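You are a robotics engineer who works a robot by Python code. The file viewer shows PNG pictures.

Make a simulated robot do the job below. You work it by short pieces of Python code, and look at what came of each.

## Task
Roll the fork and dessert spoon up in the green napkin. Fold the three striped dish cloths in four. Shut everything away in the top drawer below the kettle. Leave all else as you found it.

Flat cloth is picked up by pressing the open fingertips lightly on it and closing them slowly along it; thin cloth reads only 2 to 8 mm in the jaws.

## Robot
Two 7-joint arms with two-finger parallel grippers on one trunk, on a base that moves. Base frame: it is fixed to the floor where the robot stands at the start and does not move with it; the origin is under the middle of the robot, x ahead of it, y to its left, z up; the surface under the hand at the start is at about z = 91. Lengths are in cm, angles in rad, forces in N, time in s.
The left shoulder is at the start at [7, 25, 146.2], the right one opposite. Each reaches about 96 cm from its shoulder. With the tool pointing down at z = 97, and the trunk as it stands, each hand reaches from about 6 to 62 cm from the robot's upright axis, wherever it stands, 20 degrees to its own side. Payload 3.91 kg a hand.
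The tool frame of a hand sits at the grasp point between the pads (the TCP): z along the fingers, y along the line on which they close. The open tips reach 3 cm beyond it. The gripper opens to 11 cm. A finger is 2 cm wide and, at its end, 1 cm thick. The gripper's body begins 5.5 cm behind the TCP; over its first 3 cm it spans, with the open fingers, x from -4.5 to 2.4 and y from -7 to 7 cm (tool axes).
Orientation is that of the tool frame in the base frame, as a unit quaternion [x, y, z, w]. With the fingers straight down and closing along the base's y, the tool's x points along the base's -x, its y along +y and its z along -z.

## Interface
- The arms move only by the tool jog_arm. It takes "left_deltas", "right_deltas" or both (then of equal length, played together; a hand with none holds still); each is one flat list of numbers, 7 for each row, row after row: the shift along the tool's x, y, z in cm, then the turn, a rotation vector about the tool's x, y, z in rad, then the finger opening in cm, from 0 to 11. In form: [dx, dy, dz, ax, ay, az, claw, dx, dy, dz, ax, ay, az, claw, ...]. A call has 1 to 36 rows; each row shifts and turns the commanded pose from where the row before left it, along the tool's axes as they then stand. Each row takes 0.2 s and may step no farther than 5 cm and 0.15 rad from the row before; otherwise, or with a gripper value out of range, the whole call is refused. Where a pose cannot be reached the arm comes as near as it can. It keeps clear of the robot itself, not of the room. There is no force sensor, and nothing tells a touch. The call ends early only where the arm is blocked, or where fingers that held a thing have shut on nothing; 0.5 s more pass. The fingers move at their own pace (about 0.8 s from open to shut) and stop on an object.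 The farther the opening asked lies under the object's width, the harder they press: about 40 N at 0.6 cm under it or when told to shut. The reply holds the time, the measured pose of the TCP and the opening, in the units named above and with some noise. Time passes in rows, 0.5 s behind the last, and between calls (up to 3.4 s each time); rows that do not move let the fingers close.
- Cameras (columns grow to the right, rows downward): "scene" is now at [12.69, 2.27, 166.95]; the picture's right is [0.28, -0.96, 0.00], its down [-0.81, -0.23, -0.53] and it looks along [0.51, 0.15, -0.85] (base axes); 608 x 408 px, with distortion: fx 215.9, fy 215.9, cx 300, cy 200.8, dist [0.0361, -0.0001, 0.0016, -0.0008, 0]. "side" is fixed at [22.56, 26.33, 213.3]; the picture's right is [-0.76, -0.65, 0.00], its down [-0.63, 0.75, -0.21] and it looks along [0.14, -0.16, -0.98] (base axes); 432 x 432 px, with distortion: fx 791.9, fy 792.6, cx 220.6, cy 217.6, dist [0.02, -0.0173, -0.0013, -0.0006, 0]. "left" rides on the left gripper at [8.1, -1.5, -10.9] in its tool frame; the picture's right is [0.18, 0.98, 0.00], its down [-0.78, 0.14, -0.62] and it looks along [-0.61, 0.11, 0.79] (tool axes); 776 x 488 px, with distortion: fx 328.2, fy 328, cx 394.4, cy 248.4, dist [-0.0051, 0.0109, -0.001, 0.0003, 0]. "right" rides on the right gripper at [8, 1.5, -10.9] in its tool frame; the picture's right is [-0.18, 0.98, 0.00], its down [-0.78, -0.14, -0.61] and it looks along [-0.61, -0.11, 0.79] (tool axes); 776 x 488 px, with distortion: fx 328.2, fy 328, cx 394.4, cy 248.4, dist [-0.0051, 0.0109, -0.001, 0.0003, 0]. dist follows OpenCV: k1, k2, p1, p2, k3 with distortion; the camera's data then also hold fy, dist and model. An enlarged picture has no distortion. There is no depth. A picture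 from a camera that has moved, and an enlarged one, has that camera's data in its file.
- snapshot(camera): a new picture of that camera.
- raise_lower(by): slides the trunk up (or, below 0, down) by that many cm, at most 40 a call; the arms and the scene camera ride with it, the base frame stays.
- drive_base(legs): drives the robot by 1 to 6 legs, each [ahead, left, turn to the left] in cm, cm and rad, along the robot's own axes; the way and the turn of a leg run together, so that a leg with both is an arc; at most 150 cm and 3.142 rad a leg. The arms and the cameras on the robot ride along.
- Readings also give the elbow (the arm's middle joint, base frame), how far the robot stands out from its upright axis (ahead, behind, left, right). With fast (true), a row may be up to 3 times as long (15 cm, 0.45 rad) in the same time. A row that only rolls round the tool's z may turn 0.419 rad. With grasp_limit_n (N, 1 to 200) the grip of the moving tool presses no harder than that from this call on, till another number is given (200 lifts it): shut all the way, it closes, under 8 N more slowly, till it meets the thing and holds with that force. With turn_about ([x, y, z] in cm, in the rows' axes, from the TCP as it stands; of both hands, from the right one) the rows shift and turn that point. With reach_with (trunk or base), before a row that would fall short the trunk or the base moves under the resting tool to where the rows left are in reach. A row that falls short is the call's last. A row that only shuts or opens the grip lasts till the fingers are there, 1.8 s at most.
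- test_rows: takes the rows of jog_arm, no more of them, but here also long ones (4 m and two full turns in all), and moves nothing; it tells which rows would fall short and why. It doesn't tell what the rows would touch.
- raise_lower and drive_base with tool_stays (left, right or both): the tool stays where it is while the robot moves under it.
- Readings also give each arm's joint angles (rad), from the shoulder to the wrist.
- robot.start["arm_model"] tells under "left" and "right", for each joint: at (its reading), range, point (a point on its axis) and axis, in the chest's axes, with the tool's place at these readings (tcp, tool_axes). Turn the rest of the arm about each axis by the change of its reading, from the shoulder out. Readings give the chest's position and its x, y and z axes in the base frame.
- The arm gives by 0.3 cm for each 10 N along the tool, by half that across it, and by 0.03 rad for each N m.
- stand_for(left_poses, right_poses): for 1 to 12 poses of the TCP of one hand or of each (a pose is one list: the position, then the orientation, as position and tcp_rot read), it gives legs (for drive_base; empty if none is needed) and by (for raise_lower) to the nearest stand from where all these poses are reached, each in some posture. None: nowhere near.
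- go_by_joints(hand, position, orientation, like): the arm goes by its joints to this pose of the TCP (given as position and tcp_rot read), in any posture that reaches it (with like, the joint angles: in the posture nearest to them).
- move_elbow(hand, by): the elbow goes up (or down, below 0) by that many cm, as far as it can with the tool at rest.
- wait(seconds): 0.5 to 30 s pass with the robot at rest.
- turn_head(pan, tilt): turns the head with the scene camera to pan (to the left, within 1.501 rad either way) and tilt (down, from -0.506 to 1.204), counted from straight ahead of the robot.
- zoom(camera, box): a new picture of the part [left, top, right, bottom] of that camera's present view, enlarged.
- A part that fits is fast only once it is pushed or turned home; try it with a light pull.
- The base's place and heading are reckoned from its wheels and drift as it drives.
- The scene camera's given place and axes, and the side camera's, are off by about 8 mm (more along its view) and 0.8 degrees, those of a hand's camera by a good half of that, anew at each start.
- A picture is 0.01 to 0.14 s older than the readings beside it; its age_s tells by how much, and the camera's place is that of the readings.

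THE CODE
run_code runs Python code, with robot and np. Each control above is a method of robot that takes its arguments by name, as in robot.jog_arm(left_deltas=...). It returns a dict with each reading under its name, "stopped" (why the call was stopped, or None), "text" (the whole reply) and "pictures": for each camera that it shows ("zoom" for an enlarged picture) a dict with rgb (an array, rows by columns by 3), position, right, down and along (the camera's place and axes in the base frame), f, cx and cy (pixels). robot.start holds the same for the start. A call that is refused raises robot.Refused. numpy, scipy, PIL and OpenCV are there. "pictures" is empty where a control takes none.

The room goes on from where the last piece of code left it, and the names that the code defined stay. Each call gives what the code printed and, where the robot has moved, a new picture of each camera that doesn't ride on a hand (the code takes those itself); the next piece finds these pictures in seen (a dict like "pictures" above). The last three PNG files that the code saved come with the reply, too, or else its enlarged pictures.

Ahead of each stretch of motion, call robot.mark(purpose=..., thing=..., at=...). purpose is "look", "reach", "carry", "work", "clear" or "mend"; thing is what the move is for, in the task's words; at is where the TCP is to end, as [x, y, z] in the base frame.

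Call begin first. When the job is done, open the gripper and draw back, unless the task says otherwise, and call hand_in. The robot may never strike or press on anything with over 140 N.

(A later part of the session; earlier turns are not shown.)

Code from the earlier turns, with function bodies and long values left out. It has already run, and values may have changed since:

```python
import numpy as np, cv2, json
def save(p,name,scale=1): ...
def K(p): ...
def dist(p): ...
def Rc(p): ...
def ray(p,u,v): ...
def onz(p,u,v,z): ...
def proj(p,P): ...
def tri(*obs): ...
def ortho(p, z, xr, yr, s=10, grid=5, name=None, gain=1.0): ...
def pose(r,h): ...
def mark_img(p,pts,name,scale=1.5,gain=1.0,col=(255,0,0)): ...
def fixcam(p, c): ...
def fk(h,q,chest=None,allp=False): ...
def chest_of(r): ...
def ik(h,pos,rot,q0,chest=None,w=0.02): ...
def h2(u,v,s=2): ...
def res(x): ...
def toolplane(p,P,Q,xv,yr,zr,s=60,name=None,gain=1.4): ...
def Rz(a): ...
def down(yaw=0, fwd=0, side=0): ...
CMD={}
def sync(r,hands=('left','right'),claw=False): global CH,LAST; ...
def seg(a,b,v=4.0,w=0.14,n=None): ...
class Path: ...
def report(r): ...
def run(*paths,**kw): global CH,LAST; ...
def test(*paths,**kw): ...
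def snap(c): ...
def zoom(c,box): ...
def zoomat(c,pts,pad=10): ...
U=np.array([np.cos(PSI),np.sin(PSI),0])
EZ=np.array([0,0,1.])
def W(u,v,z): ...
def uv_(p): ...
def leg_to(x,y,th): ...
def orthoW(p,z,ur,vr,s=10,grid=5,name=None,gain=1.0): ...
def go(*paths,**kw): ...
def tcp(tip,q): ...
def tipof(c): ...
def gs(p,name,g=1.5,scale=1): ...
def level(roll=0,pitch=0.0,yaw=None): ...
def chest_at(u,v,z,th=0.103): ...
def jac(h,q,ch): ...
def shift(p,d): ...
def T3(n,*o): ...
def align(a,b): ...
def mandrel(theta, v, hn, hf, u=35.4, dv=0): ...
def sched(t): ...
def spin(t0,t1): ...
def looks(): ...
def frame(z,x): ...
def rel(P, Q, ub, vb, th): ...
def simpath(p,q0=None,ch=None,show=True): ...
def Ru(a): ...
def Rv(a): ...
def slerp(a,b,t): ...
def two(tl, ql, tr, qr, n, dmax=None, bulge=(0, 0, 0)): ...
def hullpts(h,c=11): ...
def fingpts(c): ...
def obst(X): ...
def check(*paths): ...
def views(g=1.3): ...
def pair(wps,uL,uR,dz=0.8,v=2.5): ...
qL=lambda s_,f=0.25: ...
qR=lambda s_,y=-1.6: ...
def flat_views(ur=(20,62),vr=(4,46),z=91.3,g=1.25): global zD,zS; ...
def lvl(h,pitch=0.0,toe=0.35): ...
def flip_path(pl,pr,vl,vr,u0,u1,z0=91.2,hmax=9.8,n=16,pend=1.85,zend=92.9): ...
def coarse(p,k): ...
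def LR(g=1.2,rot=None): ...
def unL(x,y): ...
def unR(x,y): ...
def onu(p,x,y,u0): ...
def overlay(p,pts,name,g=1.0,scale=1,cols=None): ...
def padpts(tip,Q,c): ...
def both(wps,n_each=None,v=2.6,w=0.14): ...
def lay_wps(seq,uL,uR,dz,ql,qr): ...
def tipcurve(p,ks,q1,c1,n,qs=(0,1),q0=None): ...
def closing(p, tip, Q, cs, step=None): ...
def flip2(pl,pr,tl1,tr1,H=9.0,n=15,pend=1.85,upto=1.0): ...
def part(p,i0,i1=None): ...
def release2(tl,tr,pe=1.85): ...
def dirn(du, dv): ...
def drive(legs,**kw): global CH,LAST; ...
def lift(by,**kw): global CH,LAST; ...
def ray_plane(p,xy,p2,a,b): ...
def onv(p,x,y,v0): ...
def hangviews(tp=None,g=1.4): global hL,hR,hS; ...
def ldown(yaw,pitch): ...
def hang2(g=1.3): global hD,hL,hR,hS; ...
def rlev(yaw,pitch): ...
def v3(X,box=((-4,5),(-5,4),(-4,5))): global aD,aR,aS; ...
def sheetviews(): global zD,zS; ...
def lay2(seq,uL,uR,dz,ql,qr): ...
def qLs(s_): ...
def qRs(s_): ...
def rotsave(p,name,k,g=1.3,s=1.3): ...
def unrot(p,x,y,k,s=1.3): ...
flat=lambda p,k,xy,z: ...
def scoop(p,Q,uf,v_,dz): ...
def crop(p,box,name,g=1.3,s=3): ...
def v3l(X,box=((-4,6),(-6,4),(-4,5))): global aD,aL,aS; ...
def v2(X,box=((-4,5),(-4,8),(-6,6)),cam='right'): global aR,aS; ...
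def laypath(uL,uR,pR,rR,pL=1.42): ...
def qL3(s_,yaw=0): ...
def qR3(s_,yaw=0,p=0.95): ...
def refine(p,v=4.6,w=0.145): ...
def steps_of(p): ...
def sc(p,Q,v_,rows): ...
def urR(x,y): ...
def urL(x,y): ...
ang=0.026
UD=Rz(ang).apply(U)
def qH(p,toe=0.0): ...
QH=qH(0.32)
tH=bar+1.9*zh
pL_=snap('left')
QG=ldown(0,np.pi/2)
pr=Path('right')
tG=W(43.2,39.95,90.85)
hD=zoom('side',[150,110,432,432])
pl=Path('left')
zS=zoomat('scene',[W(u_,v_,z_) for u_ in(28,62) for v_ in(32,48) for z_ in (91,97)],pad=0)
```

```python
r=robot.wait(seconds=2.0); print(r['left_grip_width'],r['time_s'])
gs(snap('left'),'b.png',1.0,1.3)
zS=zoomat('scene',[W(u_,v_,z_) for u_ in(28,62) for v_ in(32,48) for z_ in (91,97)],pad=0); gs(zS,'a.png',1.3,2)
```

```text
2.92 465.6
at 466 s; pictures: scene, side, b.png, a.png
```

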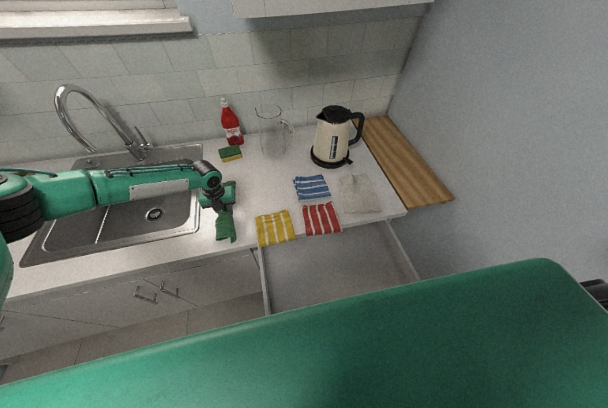

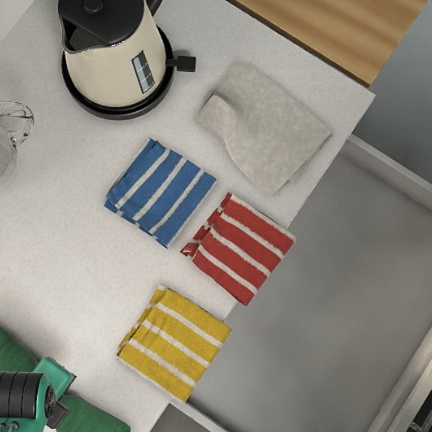

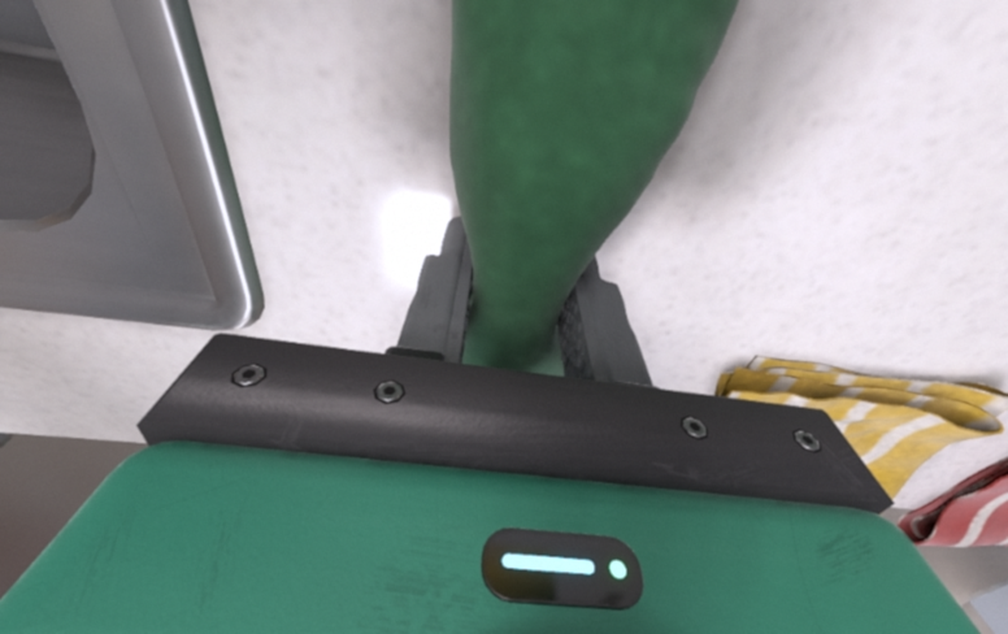

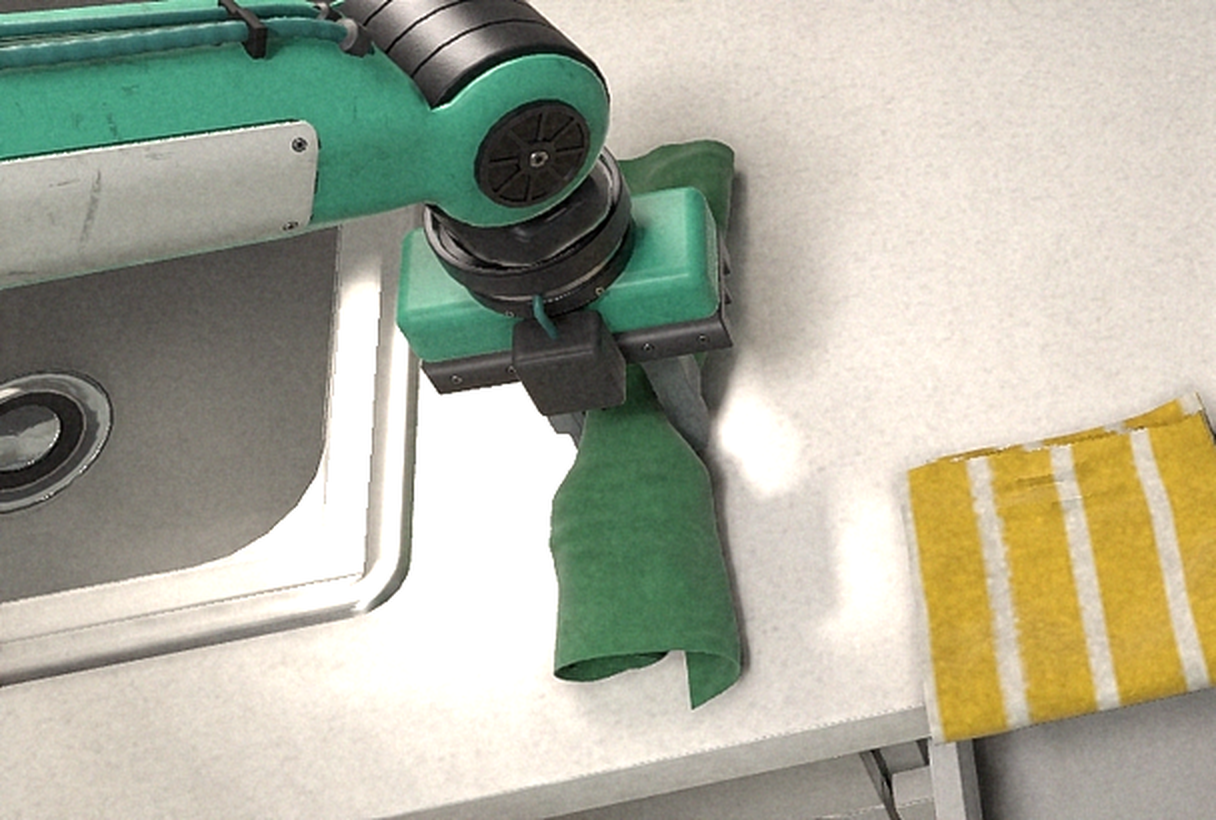

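```python
pl=Path('left').to(None,None,0,n=1)
r=run(pl,grasp_limit_n=7)
r=robot.wait(seconds=0.6); print(r['left_grip_width'],r['time_s'])
gs(snap('left'),'b.png',1.0,1.3)
zS=zoomat('scene',[W(u_,v_,z_) for u_ in(28,62) for v_ in(32,48) for z_ in (91,97)],pad=0); gs(zS,'a.png',1.3,2)
```

```text
left pos [39.31 44.04 93.88] err [0.09 0.17 0.03] rot err 0.007 grip 0.83 q [1.353, 0.49, -1.972, 1.388, 1.447, -1.045, -2.169] elbow [16.91, 67.01, 131.9]
right pos [-7.7   2.02 80.89] err [ 0.07 -0.08 -0.29] rot err 0.004 grip 1.18 q [0.002, 0.66, -1.941, 1.637, -1.342, -1.735, 0.649] elbow [-9.79, -26.29, 107.69]
t 467.4 stopped None base [-21.06, 20.86, 0.102] chest [-20.51, 20.89, 140.37]
0.83 468.0
at 468 s; pictures: scene, side, b.png, a.png
```

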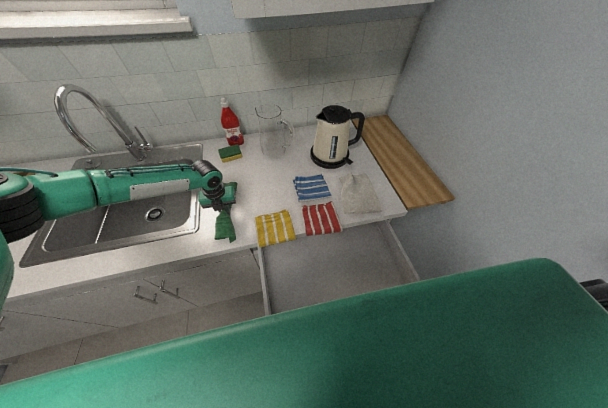

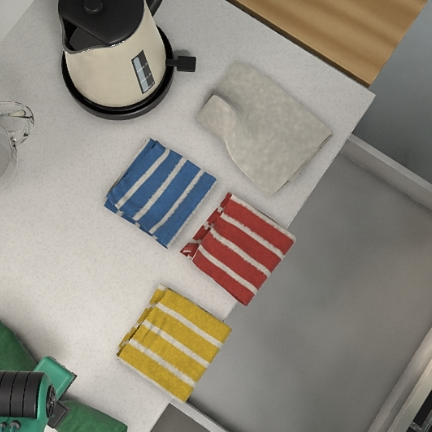

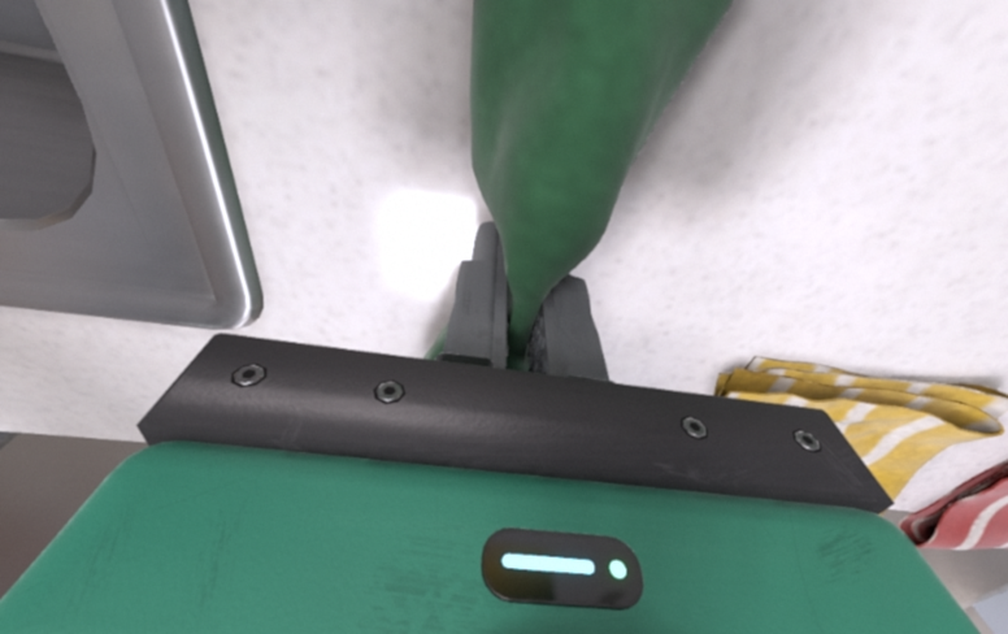

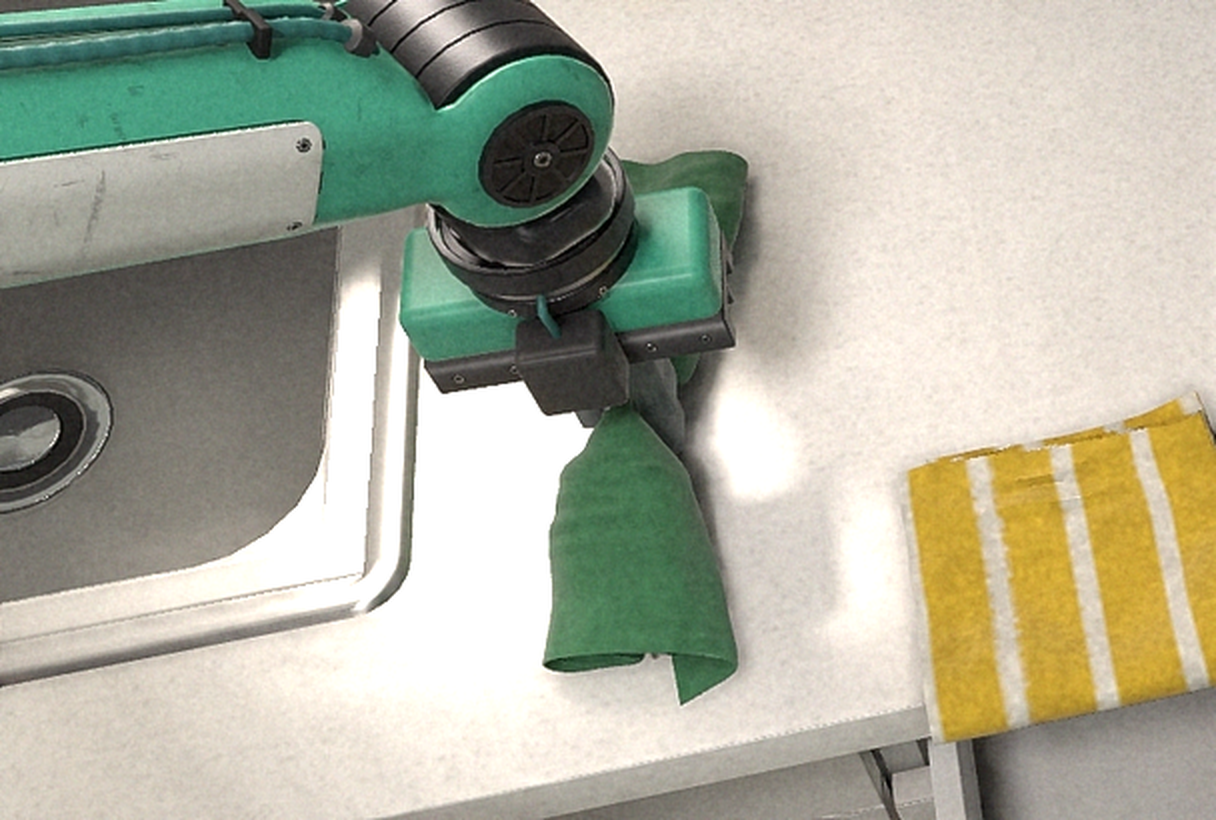

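```python
zS=zoomat('scene',[W(u_,v_,z_) for u_ in(29,40) for v_ in(35,45) for z_ in (91,95)],pad=0); gs(zS,'a.png',1.5,1.8)
zD=zoomat('side',[W(u_,v_,z_) for u_ in(30,60) for v_ in(33,42) for z_ in (91,95)],pad=0); gs(zD,'b.png',1.3,1.8)
```

```text
at 468 s; pictures: a.png, b.png
```

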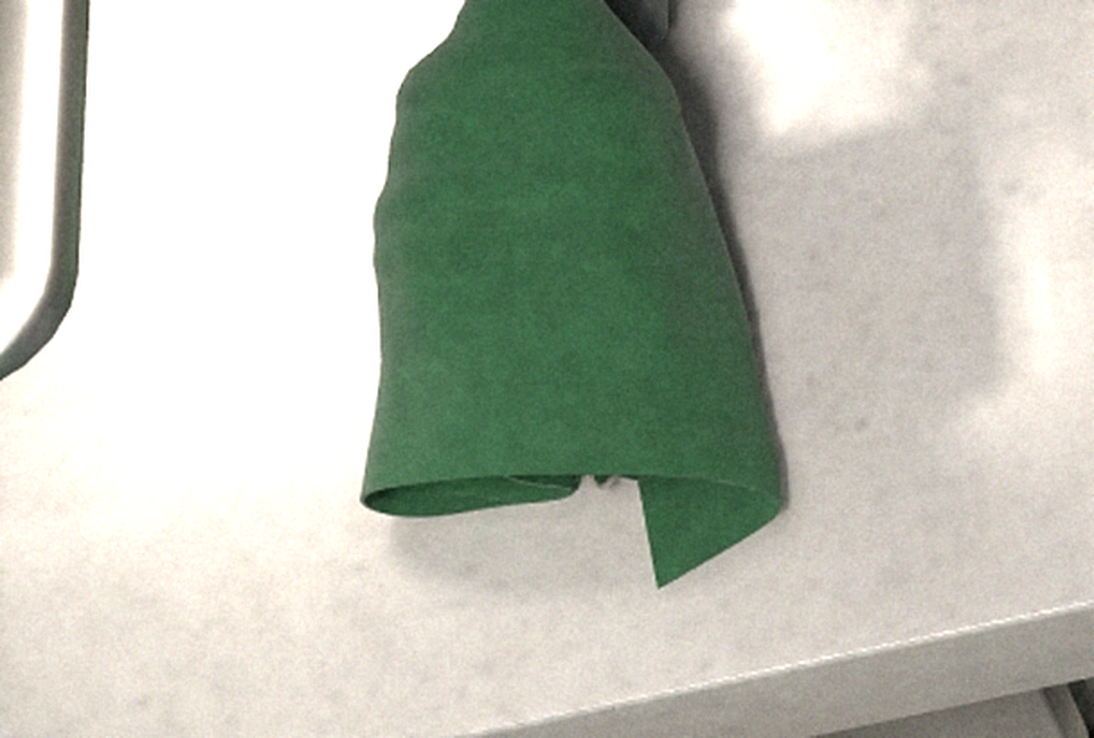

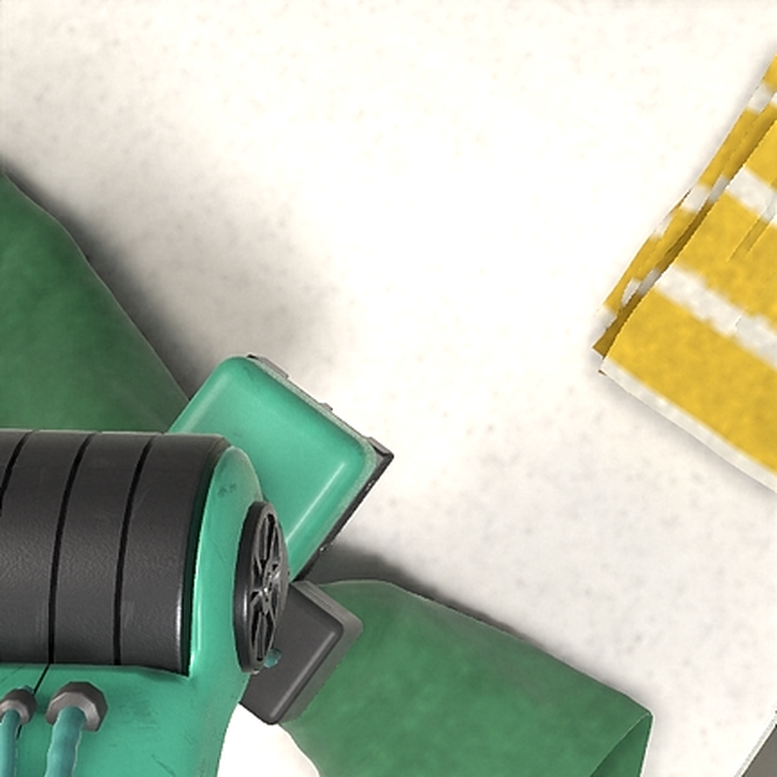

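```python
pl=Path('left')
for dz in(0.4,1.1,2.2,3.6,5.0,6.2,7.0): pl.to(tcp(tG+EZ*dz,QG),QG,0,n=1)
robot.mark(purpose='carry',thing='green napkin roll',at=[float(x) for x in tcp(W(9.5,10.5,76.5),lvl('left',np.pi/2,0))])
r=go(pl)
zS=zoomat('scene',[W(u_,v_,z_) for u_ in(28,62) for v_ in(32,48) for z_ in (91,101)],pad=0); gs(zS,'a.png',1.4,2)
gs(snap('left'),'b.png',1.0,1.3)
zS2=zoomat('scene',[W(u_,v_,z_) for u_ in(29,40) for v_ in(35,45) for z_ in (91,101)],pad=0); gs(zS2,'c.png',1.5,1.8)
```

```text
left pos [ 39.26  44.14 100.85] err [0.04 0.27 0.  ] rot err 0.005 grip 0.85 q [1.466, 0.543, -1.951, 1.504, 1.497, -1.134, -2.147] elbow [16.51, 68.92, 135.9]
right pos [-7.7   2.02 80.89] err [ 0.07 -0.08 -0.29] rot err 0.004 grip 1.18 q [0.002, 0.661, -1.943, 1.642, -1.342, -1.737, 0.646] elbow [-9.8, -26.4, 107.61]
t 469.9 stopped None base [-21.06, 20.86, 0.102] chest [-20.5, 20.88, 140.25]
at 471 s; pictures: scene, side, a.png, b.png, c.png
```

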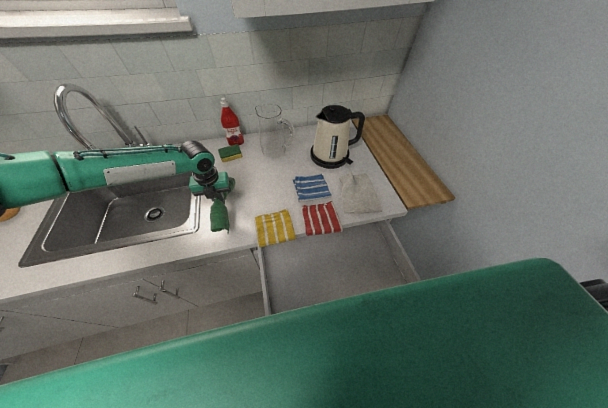

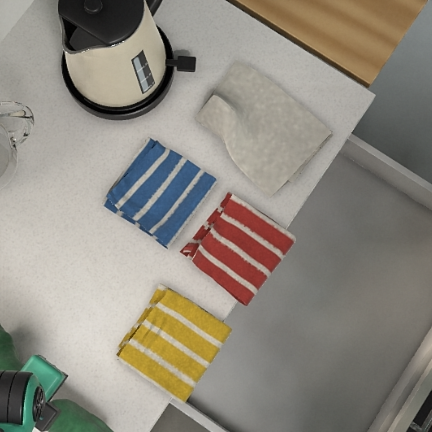

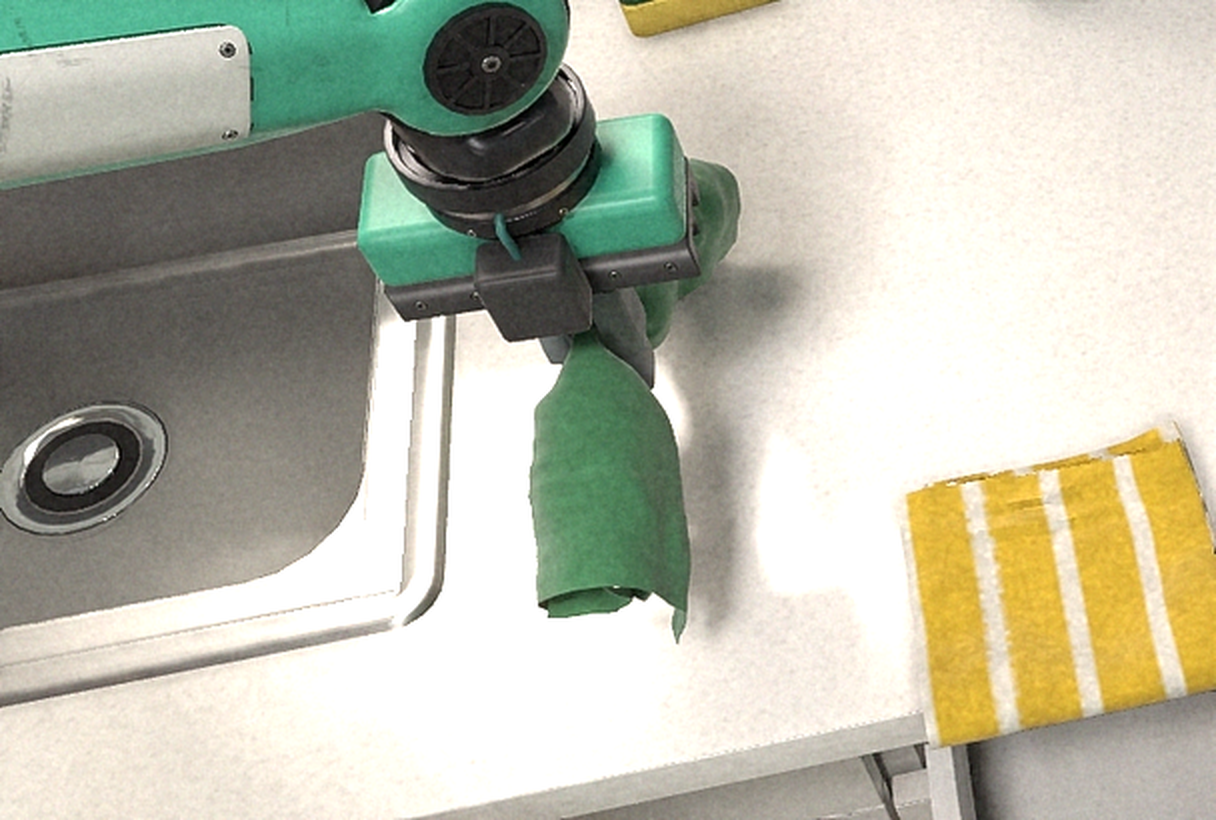

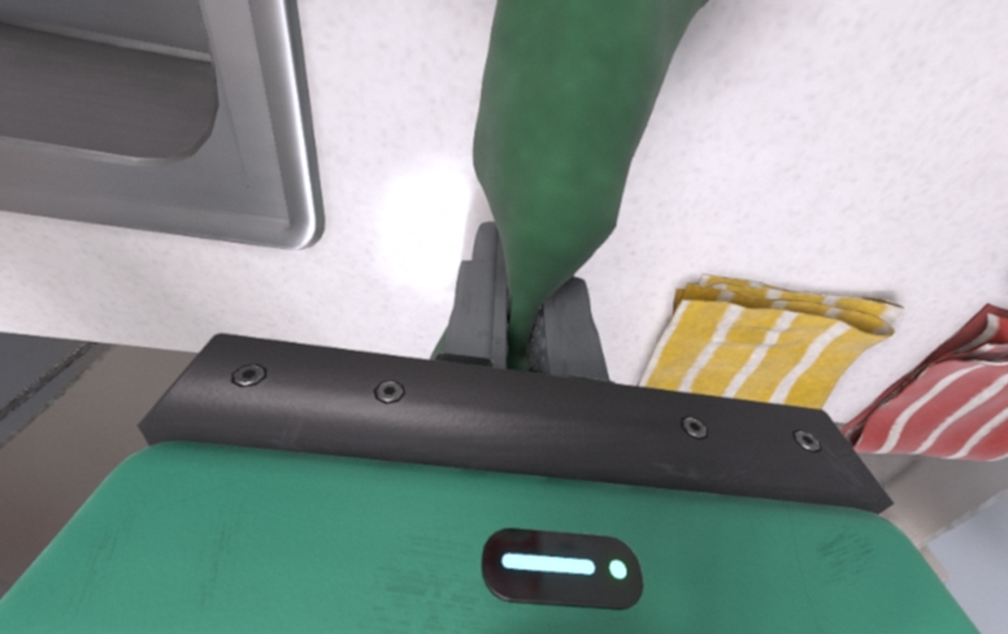

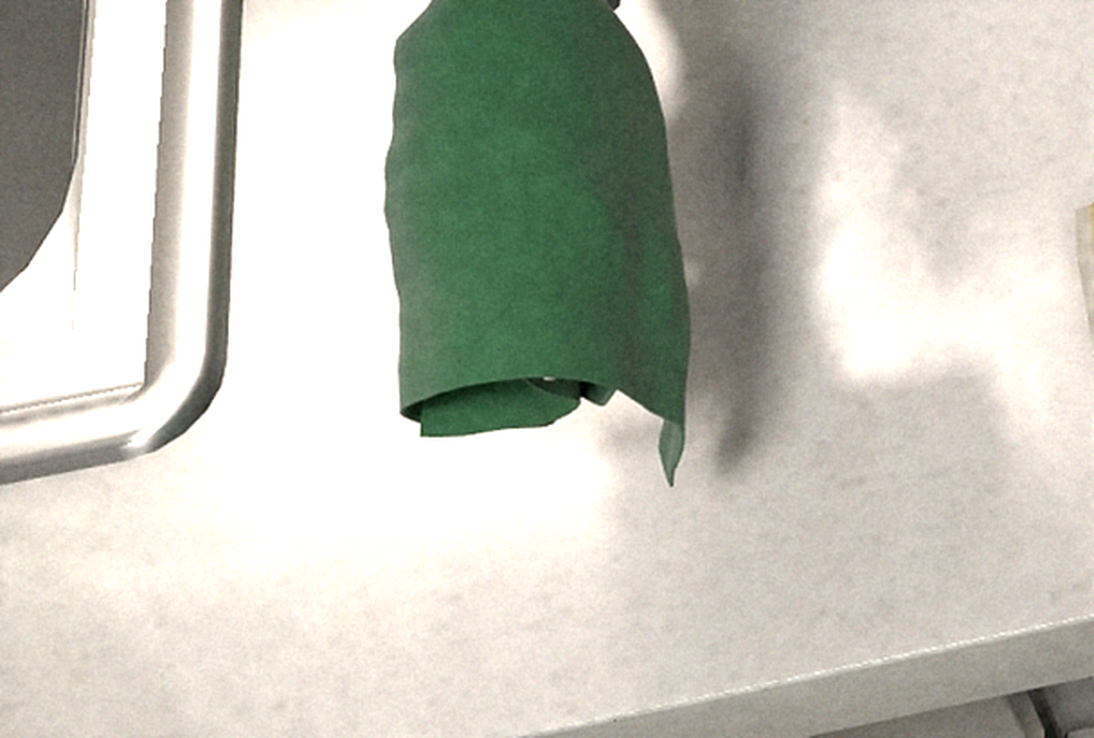

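```python
QRl=Rz(ang)*lvl('left',np.pi/2+0.15,0)
pl=Path('left'); tipcurve(pl,[tipof(CMD['left']),W(38,38.5,101.5),W(24,29,102),W(12,15,100),W(8,11,93),W(7,10.5,84)],QRl,0,26,qs=(0.08,0.72))
check(pl,Path('right').hold(1)); print(steps_of(pl)); simpath(pl)
# ends of the roll along the way
for P,Q,c in pl.L[::2]:
    t=tipof((P,Q,c)); print(uv_(t).round(0),uv_(t+Q.apply([16.5,0,0])).round(0),uv_(t+Q.apply([-12.5,0,0])).round(0))
test(pl)
```

```text
left {}
right {}
between 12.9
(np.float64(2.63), np.float64(0.096), 26)
[ 1.49  0.57 -1.95  1.58  1.49 -1.15 -2.1 ] e0.0 elbow [ 23.  68. 137.] wrist [ 41.  40. 122.]
[ 1.52  0.56 -1.95  1.86  1.43 -1.22 -1.44] e0.0 elbow [ 23.  68. 138.] wrist [ 33.  35. 124.]
[ 1.46  0.42 -1.92  2.    1.39 -1.29 -0.67] e0.0 elbow [ 25.  62. 136.] wrist [ 24.  27. 124.]
[ 1.35  0.18 -1.87  1.99  1.36 -1.34  0.04] e0.0 elbow [ 27.  53. 131.] wrist [ 18.  18. 123.]
[ 1.2  -0.01 -1.92  1.87  1.24 -1.31  0.41] e0.0 elbow [ 25.  45. 125.] wrist [ 12.  12. 117.]
[ 1.03 -0.07 -2.05  1.65  1.11 -1.18  0.35] e0.0 elbow [ 22.  43. 119.] wrist [ 10.  11. 106.]
[ 1.03 -0.07 -2.05  1.65  1.11 -1.18  0.35] e0.0 elbow [ 22.  43. 119.] wrist [ 10.  11. 106.]
[ 41.  40. 100.] [ 58.  40. 100.] [ 29.  40. 100.]
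[ 38.  38. 102.] [ 54.  40. 101.] [ 25.  37. 102.]
[ 34.  36. 102.] [ 50.  41. 101.] [ 22.  33. 102.]
[ 30.  34. 102.] [ 45.  41. 101.] [ 19.  28. 102.]
[ 26.  31. 102.] [ 39.  41. 101.] [ 16.  23. 102.]
[ 23.  28. 102.] [ 33.  40. 101.] [ 14.  18. 102.]
[ 19.  24. 102.] [ 28.  38. 101.] [ 13.  13. 102.]
[ 16.  20. 101.] [ 22.  36. 101.] [ 12.   8. 102.]
[ 13.  17. 101.] [ 16.  33. 100.] [ 12.   4. 101.]
[11. 14. 99.] [11. 30. 99.] [11.  1. 99.]
[ 9. 12. 95.] [ 8. 28. 95.] [ 9. -1. 95.]
[ 8. 11. 91.] [ 7. 27. 91.] [ 8. -2. 91.]
[ 7. 11. 86.] [ 7. 27. 86.] [ 7. -2. 86.]
every row is in reach
at 471 s; pictures: scene, side
```

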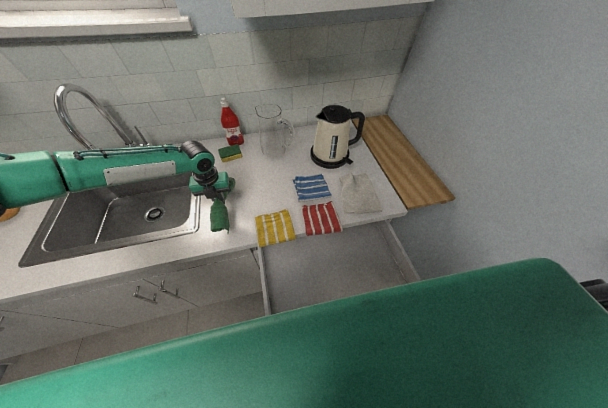

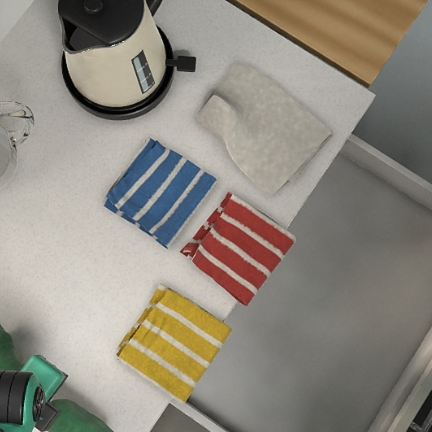

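```python
pl=Path('left'); tipcurve(pl,[tipof(CMD['left']),W(38,38.5,101.5),W(24,28.5,102),W(12,13.5,100),W(8,9,93),W(7,8.5,84)],QRl,0,26,qs=(0.08,0.72))
check(pl,Path('right').hold(1))
r=go(pl)
hD=zoom('side',[150,170,432,432]); gs(hD,'c.png',1.5,2.0)
gs(snap('left'),'b.png',1.2,1.3)
hS=zoomat('scene',[W(u_,v_,z_) for u_ in(0,62) for v_ in(-12,48) for z_ in(76,92)],pad=2); gs(hS,'a.png',1.4,2)
```

```text
left {}
right {}
between 12.7
left pos [ 6.81  9.23 86.85] err [ 0.2   0.05 -0.12] rot err 0.006 grip 0.83 q [1.019, -0.115, -2.051, 1.593, 1.122, -1.183, 0.353] elbow [17.31, 43.3, 118.88]
right pos [-7.66  2.02 80.89] err [ 0.11 -0.08 -0.29] rot err 0.006 grip 1.18 q [0.003, 0.66, -1.941, 1.642, -1.339, -1.731, 0.644] elbow [-9.7, -26.41, 107.69]
t 476.3 stopped None base [-21.06, 20.86, 0.102] chest [-20.57, 20.75, 140.39]
at 477 s; pictures: scene, side, c.png, b.png, a.png
```

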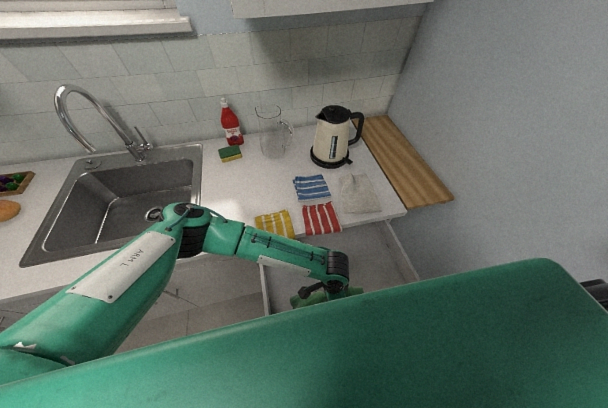

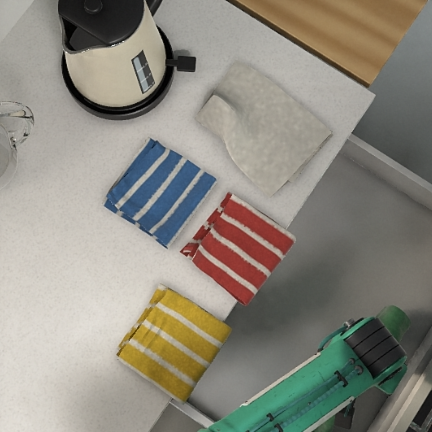

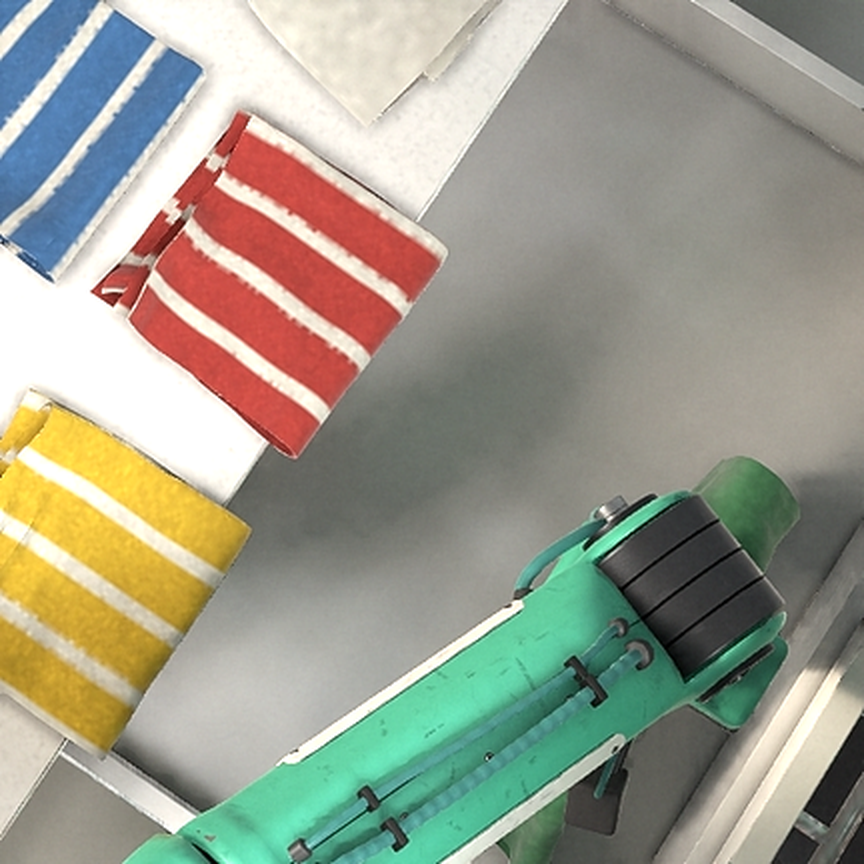

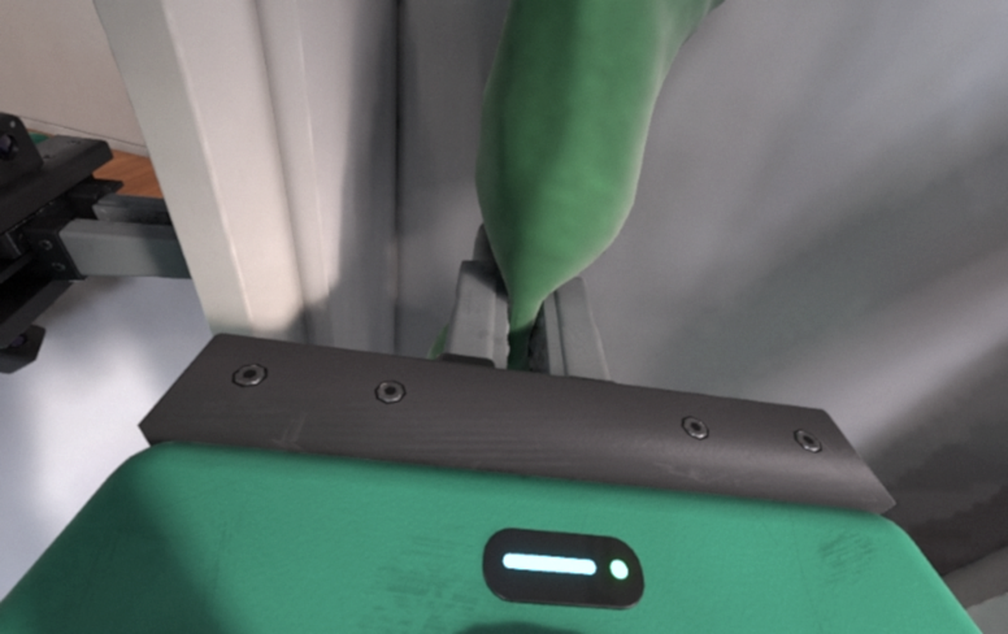

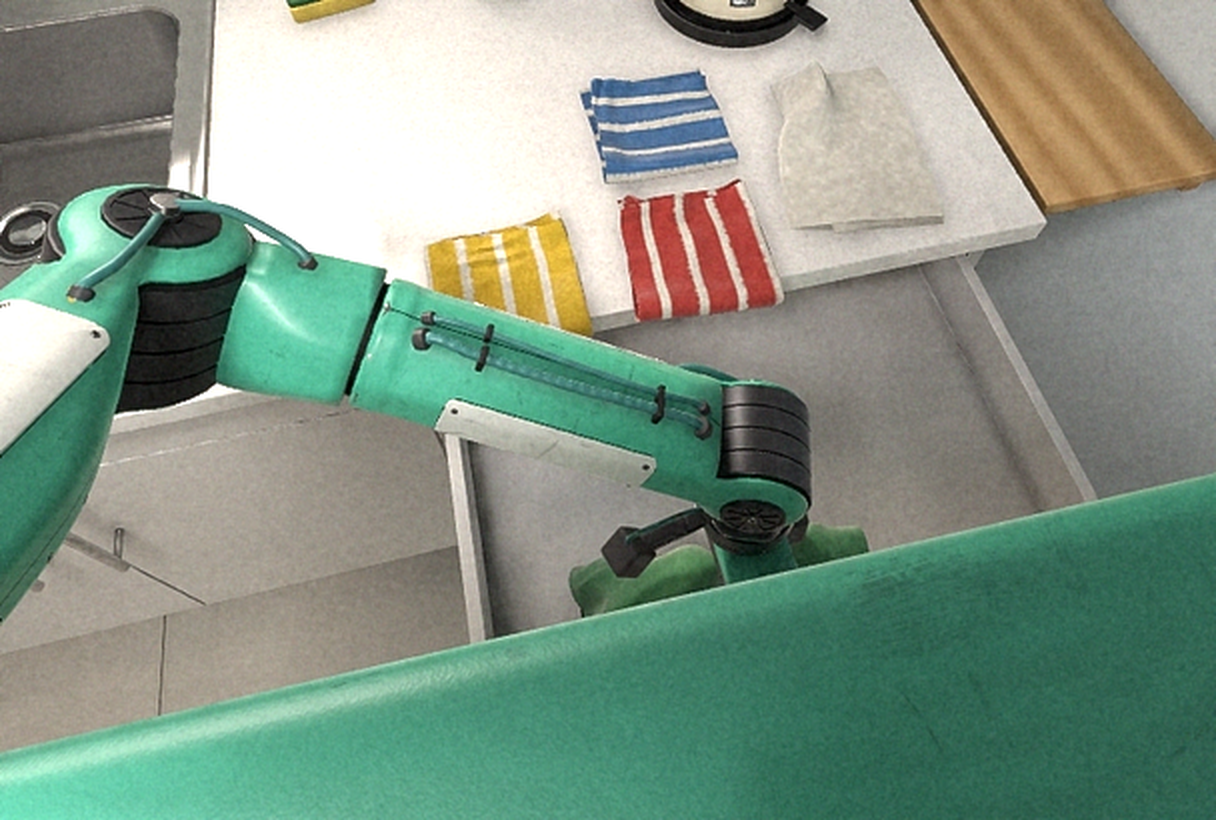

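```python
pL_=snap('left'); print(uv_(pL_['position']).round(1))
aL=zoom('left',[60,0,400,290]); gs(aL,'a.png',1.3,1.5)
for z in(75,75.5,76,76.5,77): print(z,'floor edge',uv_(onz(pL_,*h2(399,100,1.3),z)).round(2),uv_(onz(pL_,*h2(396,300,1.3),z)).round(2))
for z in(83,84,85): print(z,'box top inner',uv_(onz(pL_,*h2(297,100,1.3),z)).round(2),'box top outer',uv_(onz(pL_,*h2(257,100,1.3),z)).round(2))
for z in(87.3,87.7): print(z,'panel top',uv_(onz(pL_,*h2(188,100,1.3),z)).round(2),uv_(onz(pL_,*h2(127,100,1.3),z)).round(2))
aD=zoom('side',[370,330,432,432]); gs(aD,'b.png',1.5,2)
```

```text
[ 7.5 15.8 97.7]
75 floor edge [-0.57 10.26 75.  ] [-0.25 -2.15 75.  ]
75.5 floor edge [-0.4  10.38 75.5 ] [-0.08 -1.75 75.5 ]
76 floor edge [-0.22 10.5  76.  ] [ 0.09 -1.36 76.  ]
76.5 floor edge [-4.000e-02  1.063e+01  7.650e+01] [ 0.26 -0.96 76.5 ]
77 floor edge [ 0.14 10.75 77.  ] [ 0.43 -0.57 77.  ]
83 box top inner [-1.21 11.4  83.  ] box top outer [-2.64 11.06 83.  ]
84 box top inner [-0.62 11.7  84.  ] box top outer [-1.95 11.38 84.  ]
85 box top inner [-3.0e-02  1.2e+01  8.5e+01] box top outer [-1.26 11.7  85.  ]
87.3 panel top [-1.47 12.02 87.3 ] [-3.11 11.61 87.3 ]
87.7 panel top [-1.13 12.16 87.7 ] [-2.71 11.77 87.7 ]
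at 477 s; pictures: a.png, b.png
```

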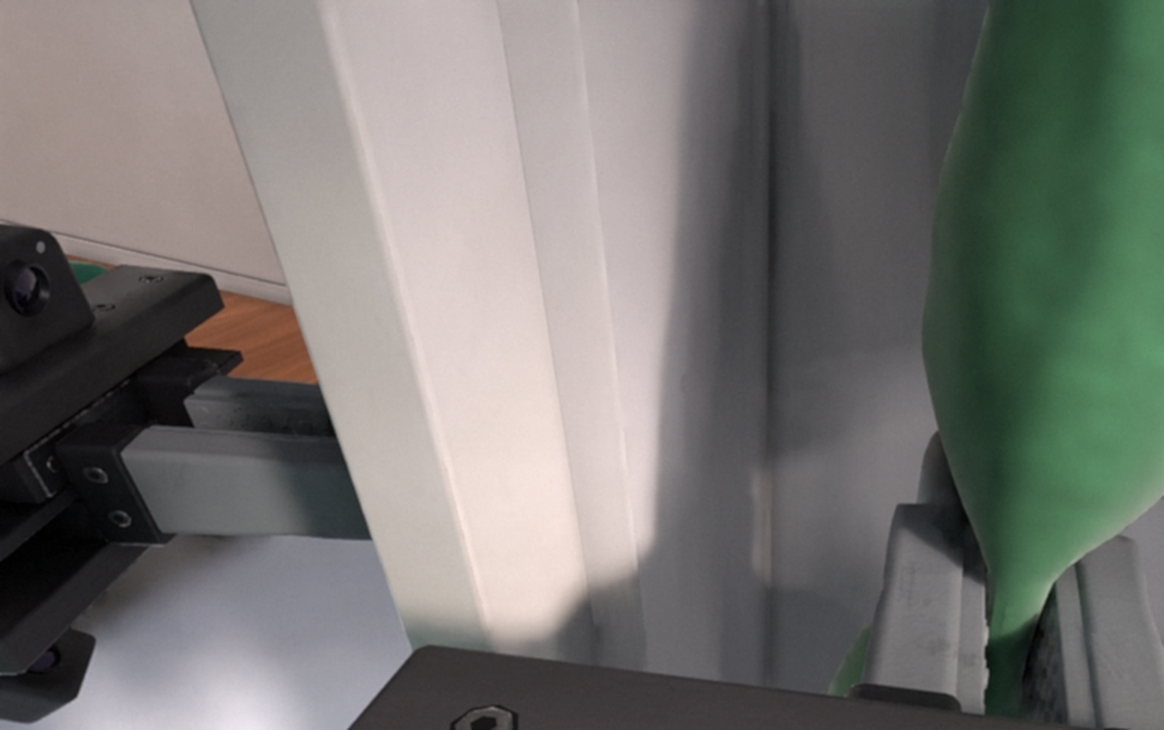

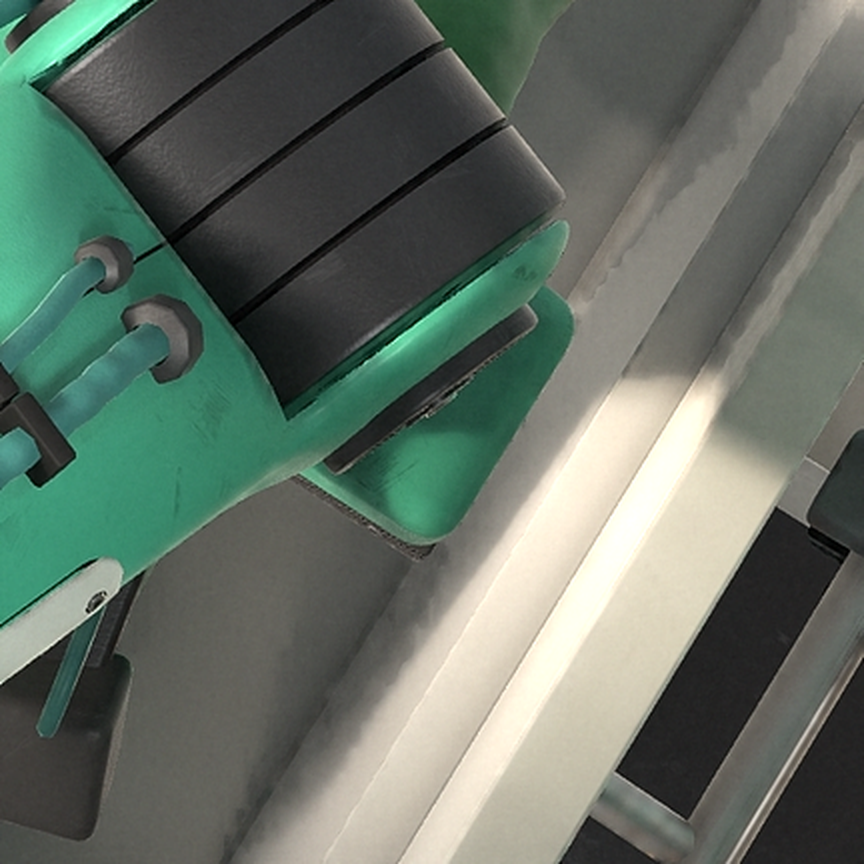

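```python
def ud(p): return float(p@UD)
def solve(pic,pts,ztop):
    fe,bi,bo,pi_=pts
    up=ud(onz(pic,*pi_,ztop))
    zs=np.linspace(70,90,2001)
    f=lambda xy,u0: zs[np.argmin([abs(ud(onz(pic,*xy,z))-u0) for z in zs[::1]])]
    zb=f(bo,up); ui=ud(onz(pic,*bi,zb)); zf=f(fe,ui); return round(up,2),round(zb,2),round(ui,2),round(zf,2)
for zt in(87.3,87.7):
    print('side',zt,solve(aD,[h2(358,650),h2(447,672),h2(530,652),h2(568,652)],zt))
    print('left',zt,solve(aL,[h2(772,300,1.5),h2(611,300,1.5),h2(544,300,1.5),h2(404,300,1.5)],zt))
```

```text
side 87.3 (-0.7, np.float64(84.47), 0.41, np.float64(75.78))
left 87.3 (-1.0, np.float64(84.21), 0.21, np.float64(76.45))
side 87.7 (-0.61, np.float64(84.88), 0.49, np.float64(76.22))
left 87.7 (-0.66, np.float64(84.73), 0.51, np.float64(77.27))
at 477 s; pictures: none, as the robot has not moved
```

```python
def qRl(l): return Rz(ang)*lvl('left',np.pi/2+l,0)
pl=Path('left')
for u_,z_,l in[(6.6,82.6,0.2),(6.7,81.3,0.25),(7.3,80.2,0.28),(8.2,79.2,0.28),(9.2,78.3,0.25),(10.2,77.6,0.2),(11.0,77.0,0.13),(11.5,76.6,0.06)]:
    pl.to(tcp(W(u_,8.5,z_),qRl(l)),qRl(l),0,n=1)
m=min(min((np.hypot(max(x@UD+0.7,0),max(x[2]-87.7,0)) for x in P+Q.apply(hullpts('left')))) for P,Q,c in pl.L); print('panel clearance',m)
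r=go(pl)
hD=zoom('side',[150,170,432,432]); gs(hD,'c.png',1.5,2.0)
gs(snap('left'),'b.png',1.2,1.3)
hS=zoomat('scene',[W(u_,v_,z_) for u_ in(0,30) for v_ in(-12,32) for z_ in(76,86)],pad=2); gs(hS,'a.png',1.6,2)
```

```text
panel clearance 4.622432720339847
left pos [11.06  9.6  79.61] err [0.24 0.03 0.02] rot err 0.008 grip 0.82 q [0.944, -0.145, -2.11, 1.361, 1.044, -1.082, 0.258] elbow [15.49, 42.09, 116.6]
right pos [-7.66  2.02 80.89] err [ 0.11 -0.08 -0.29] rot err 0.006 grip 1.18 q [0.003, 0.66, -1.941, 1.641, -1.339, -1.731, 0.646] elbow [-9.71, -26.3, 107.71]
t 478.8 stopped None base [-21.06, 20.86, 0.102] chest [-20.62, 20.75, 140.43]
at 479 s; pictures: scene, side, c.png, b.png, a.png
```

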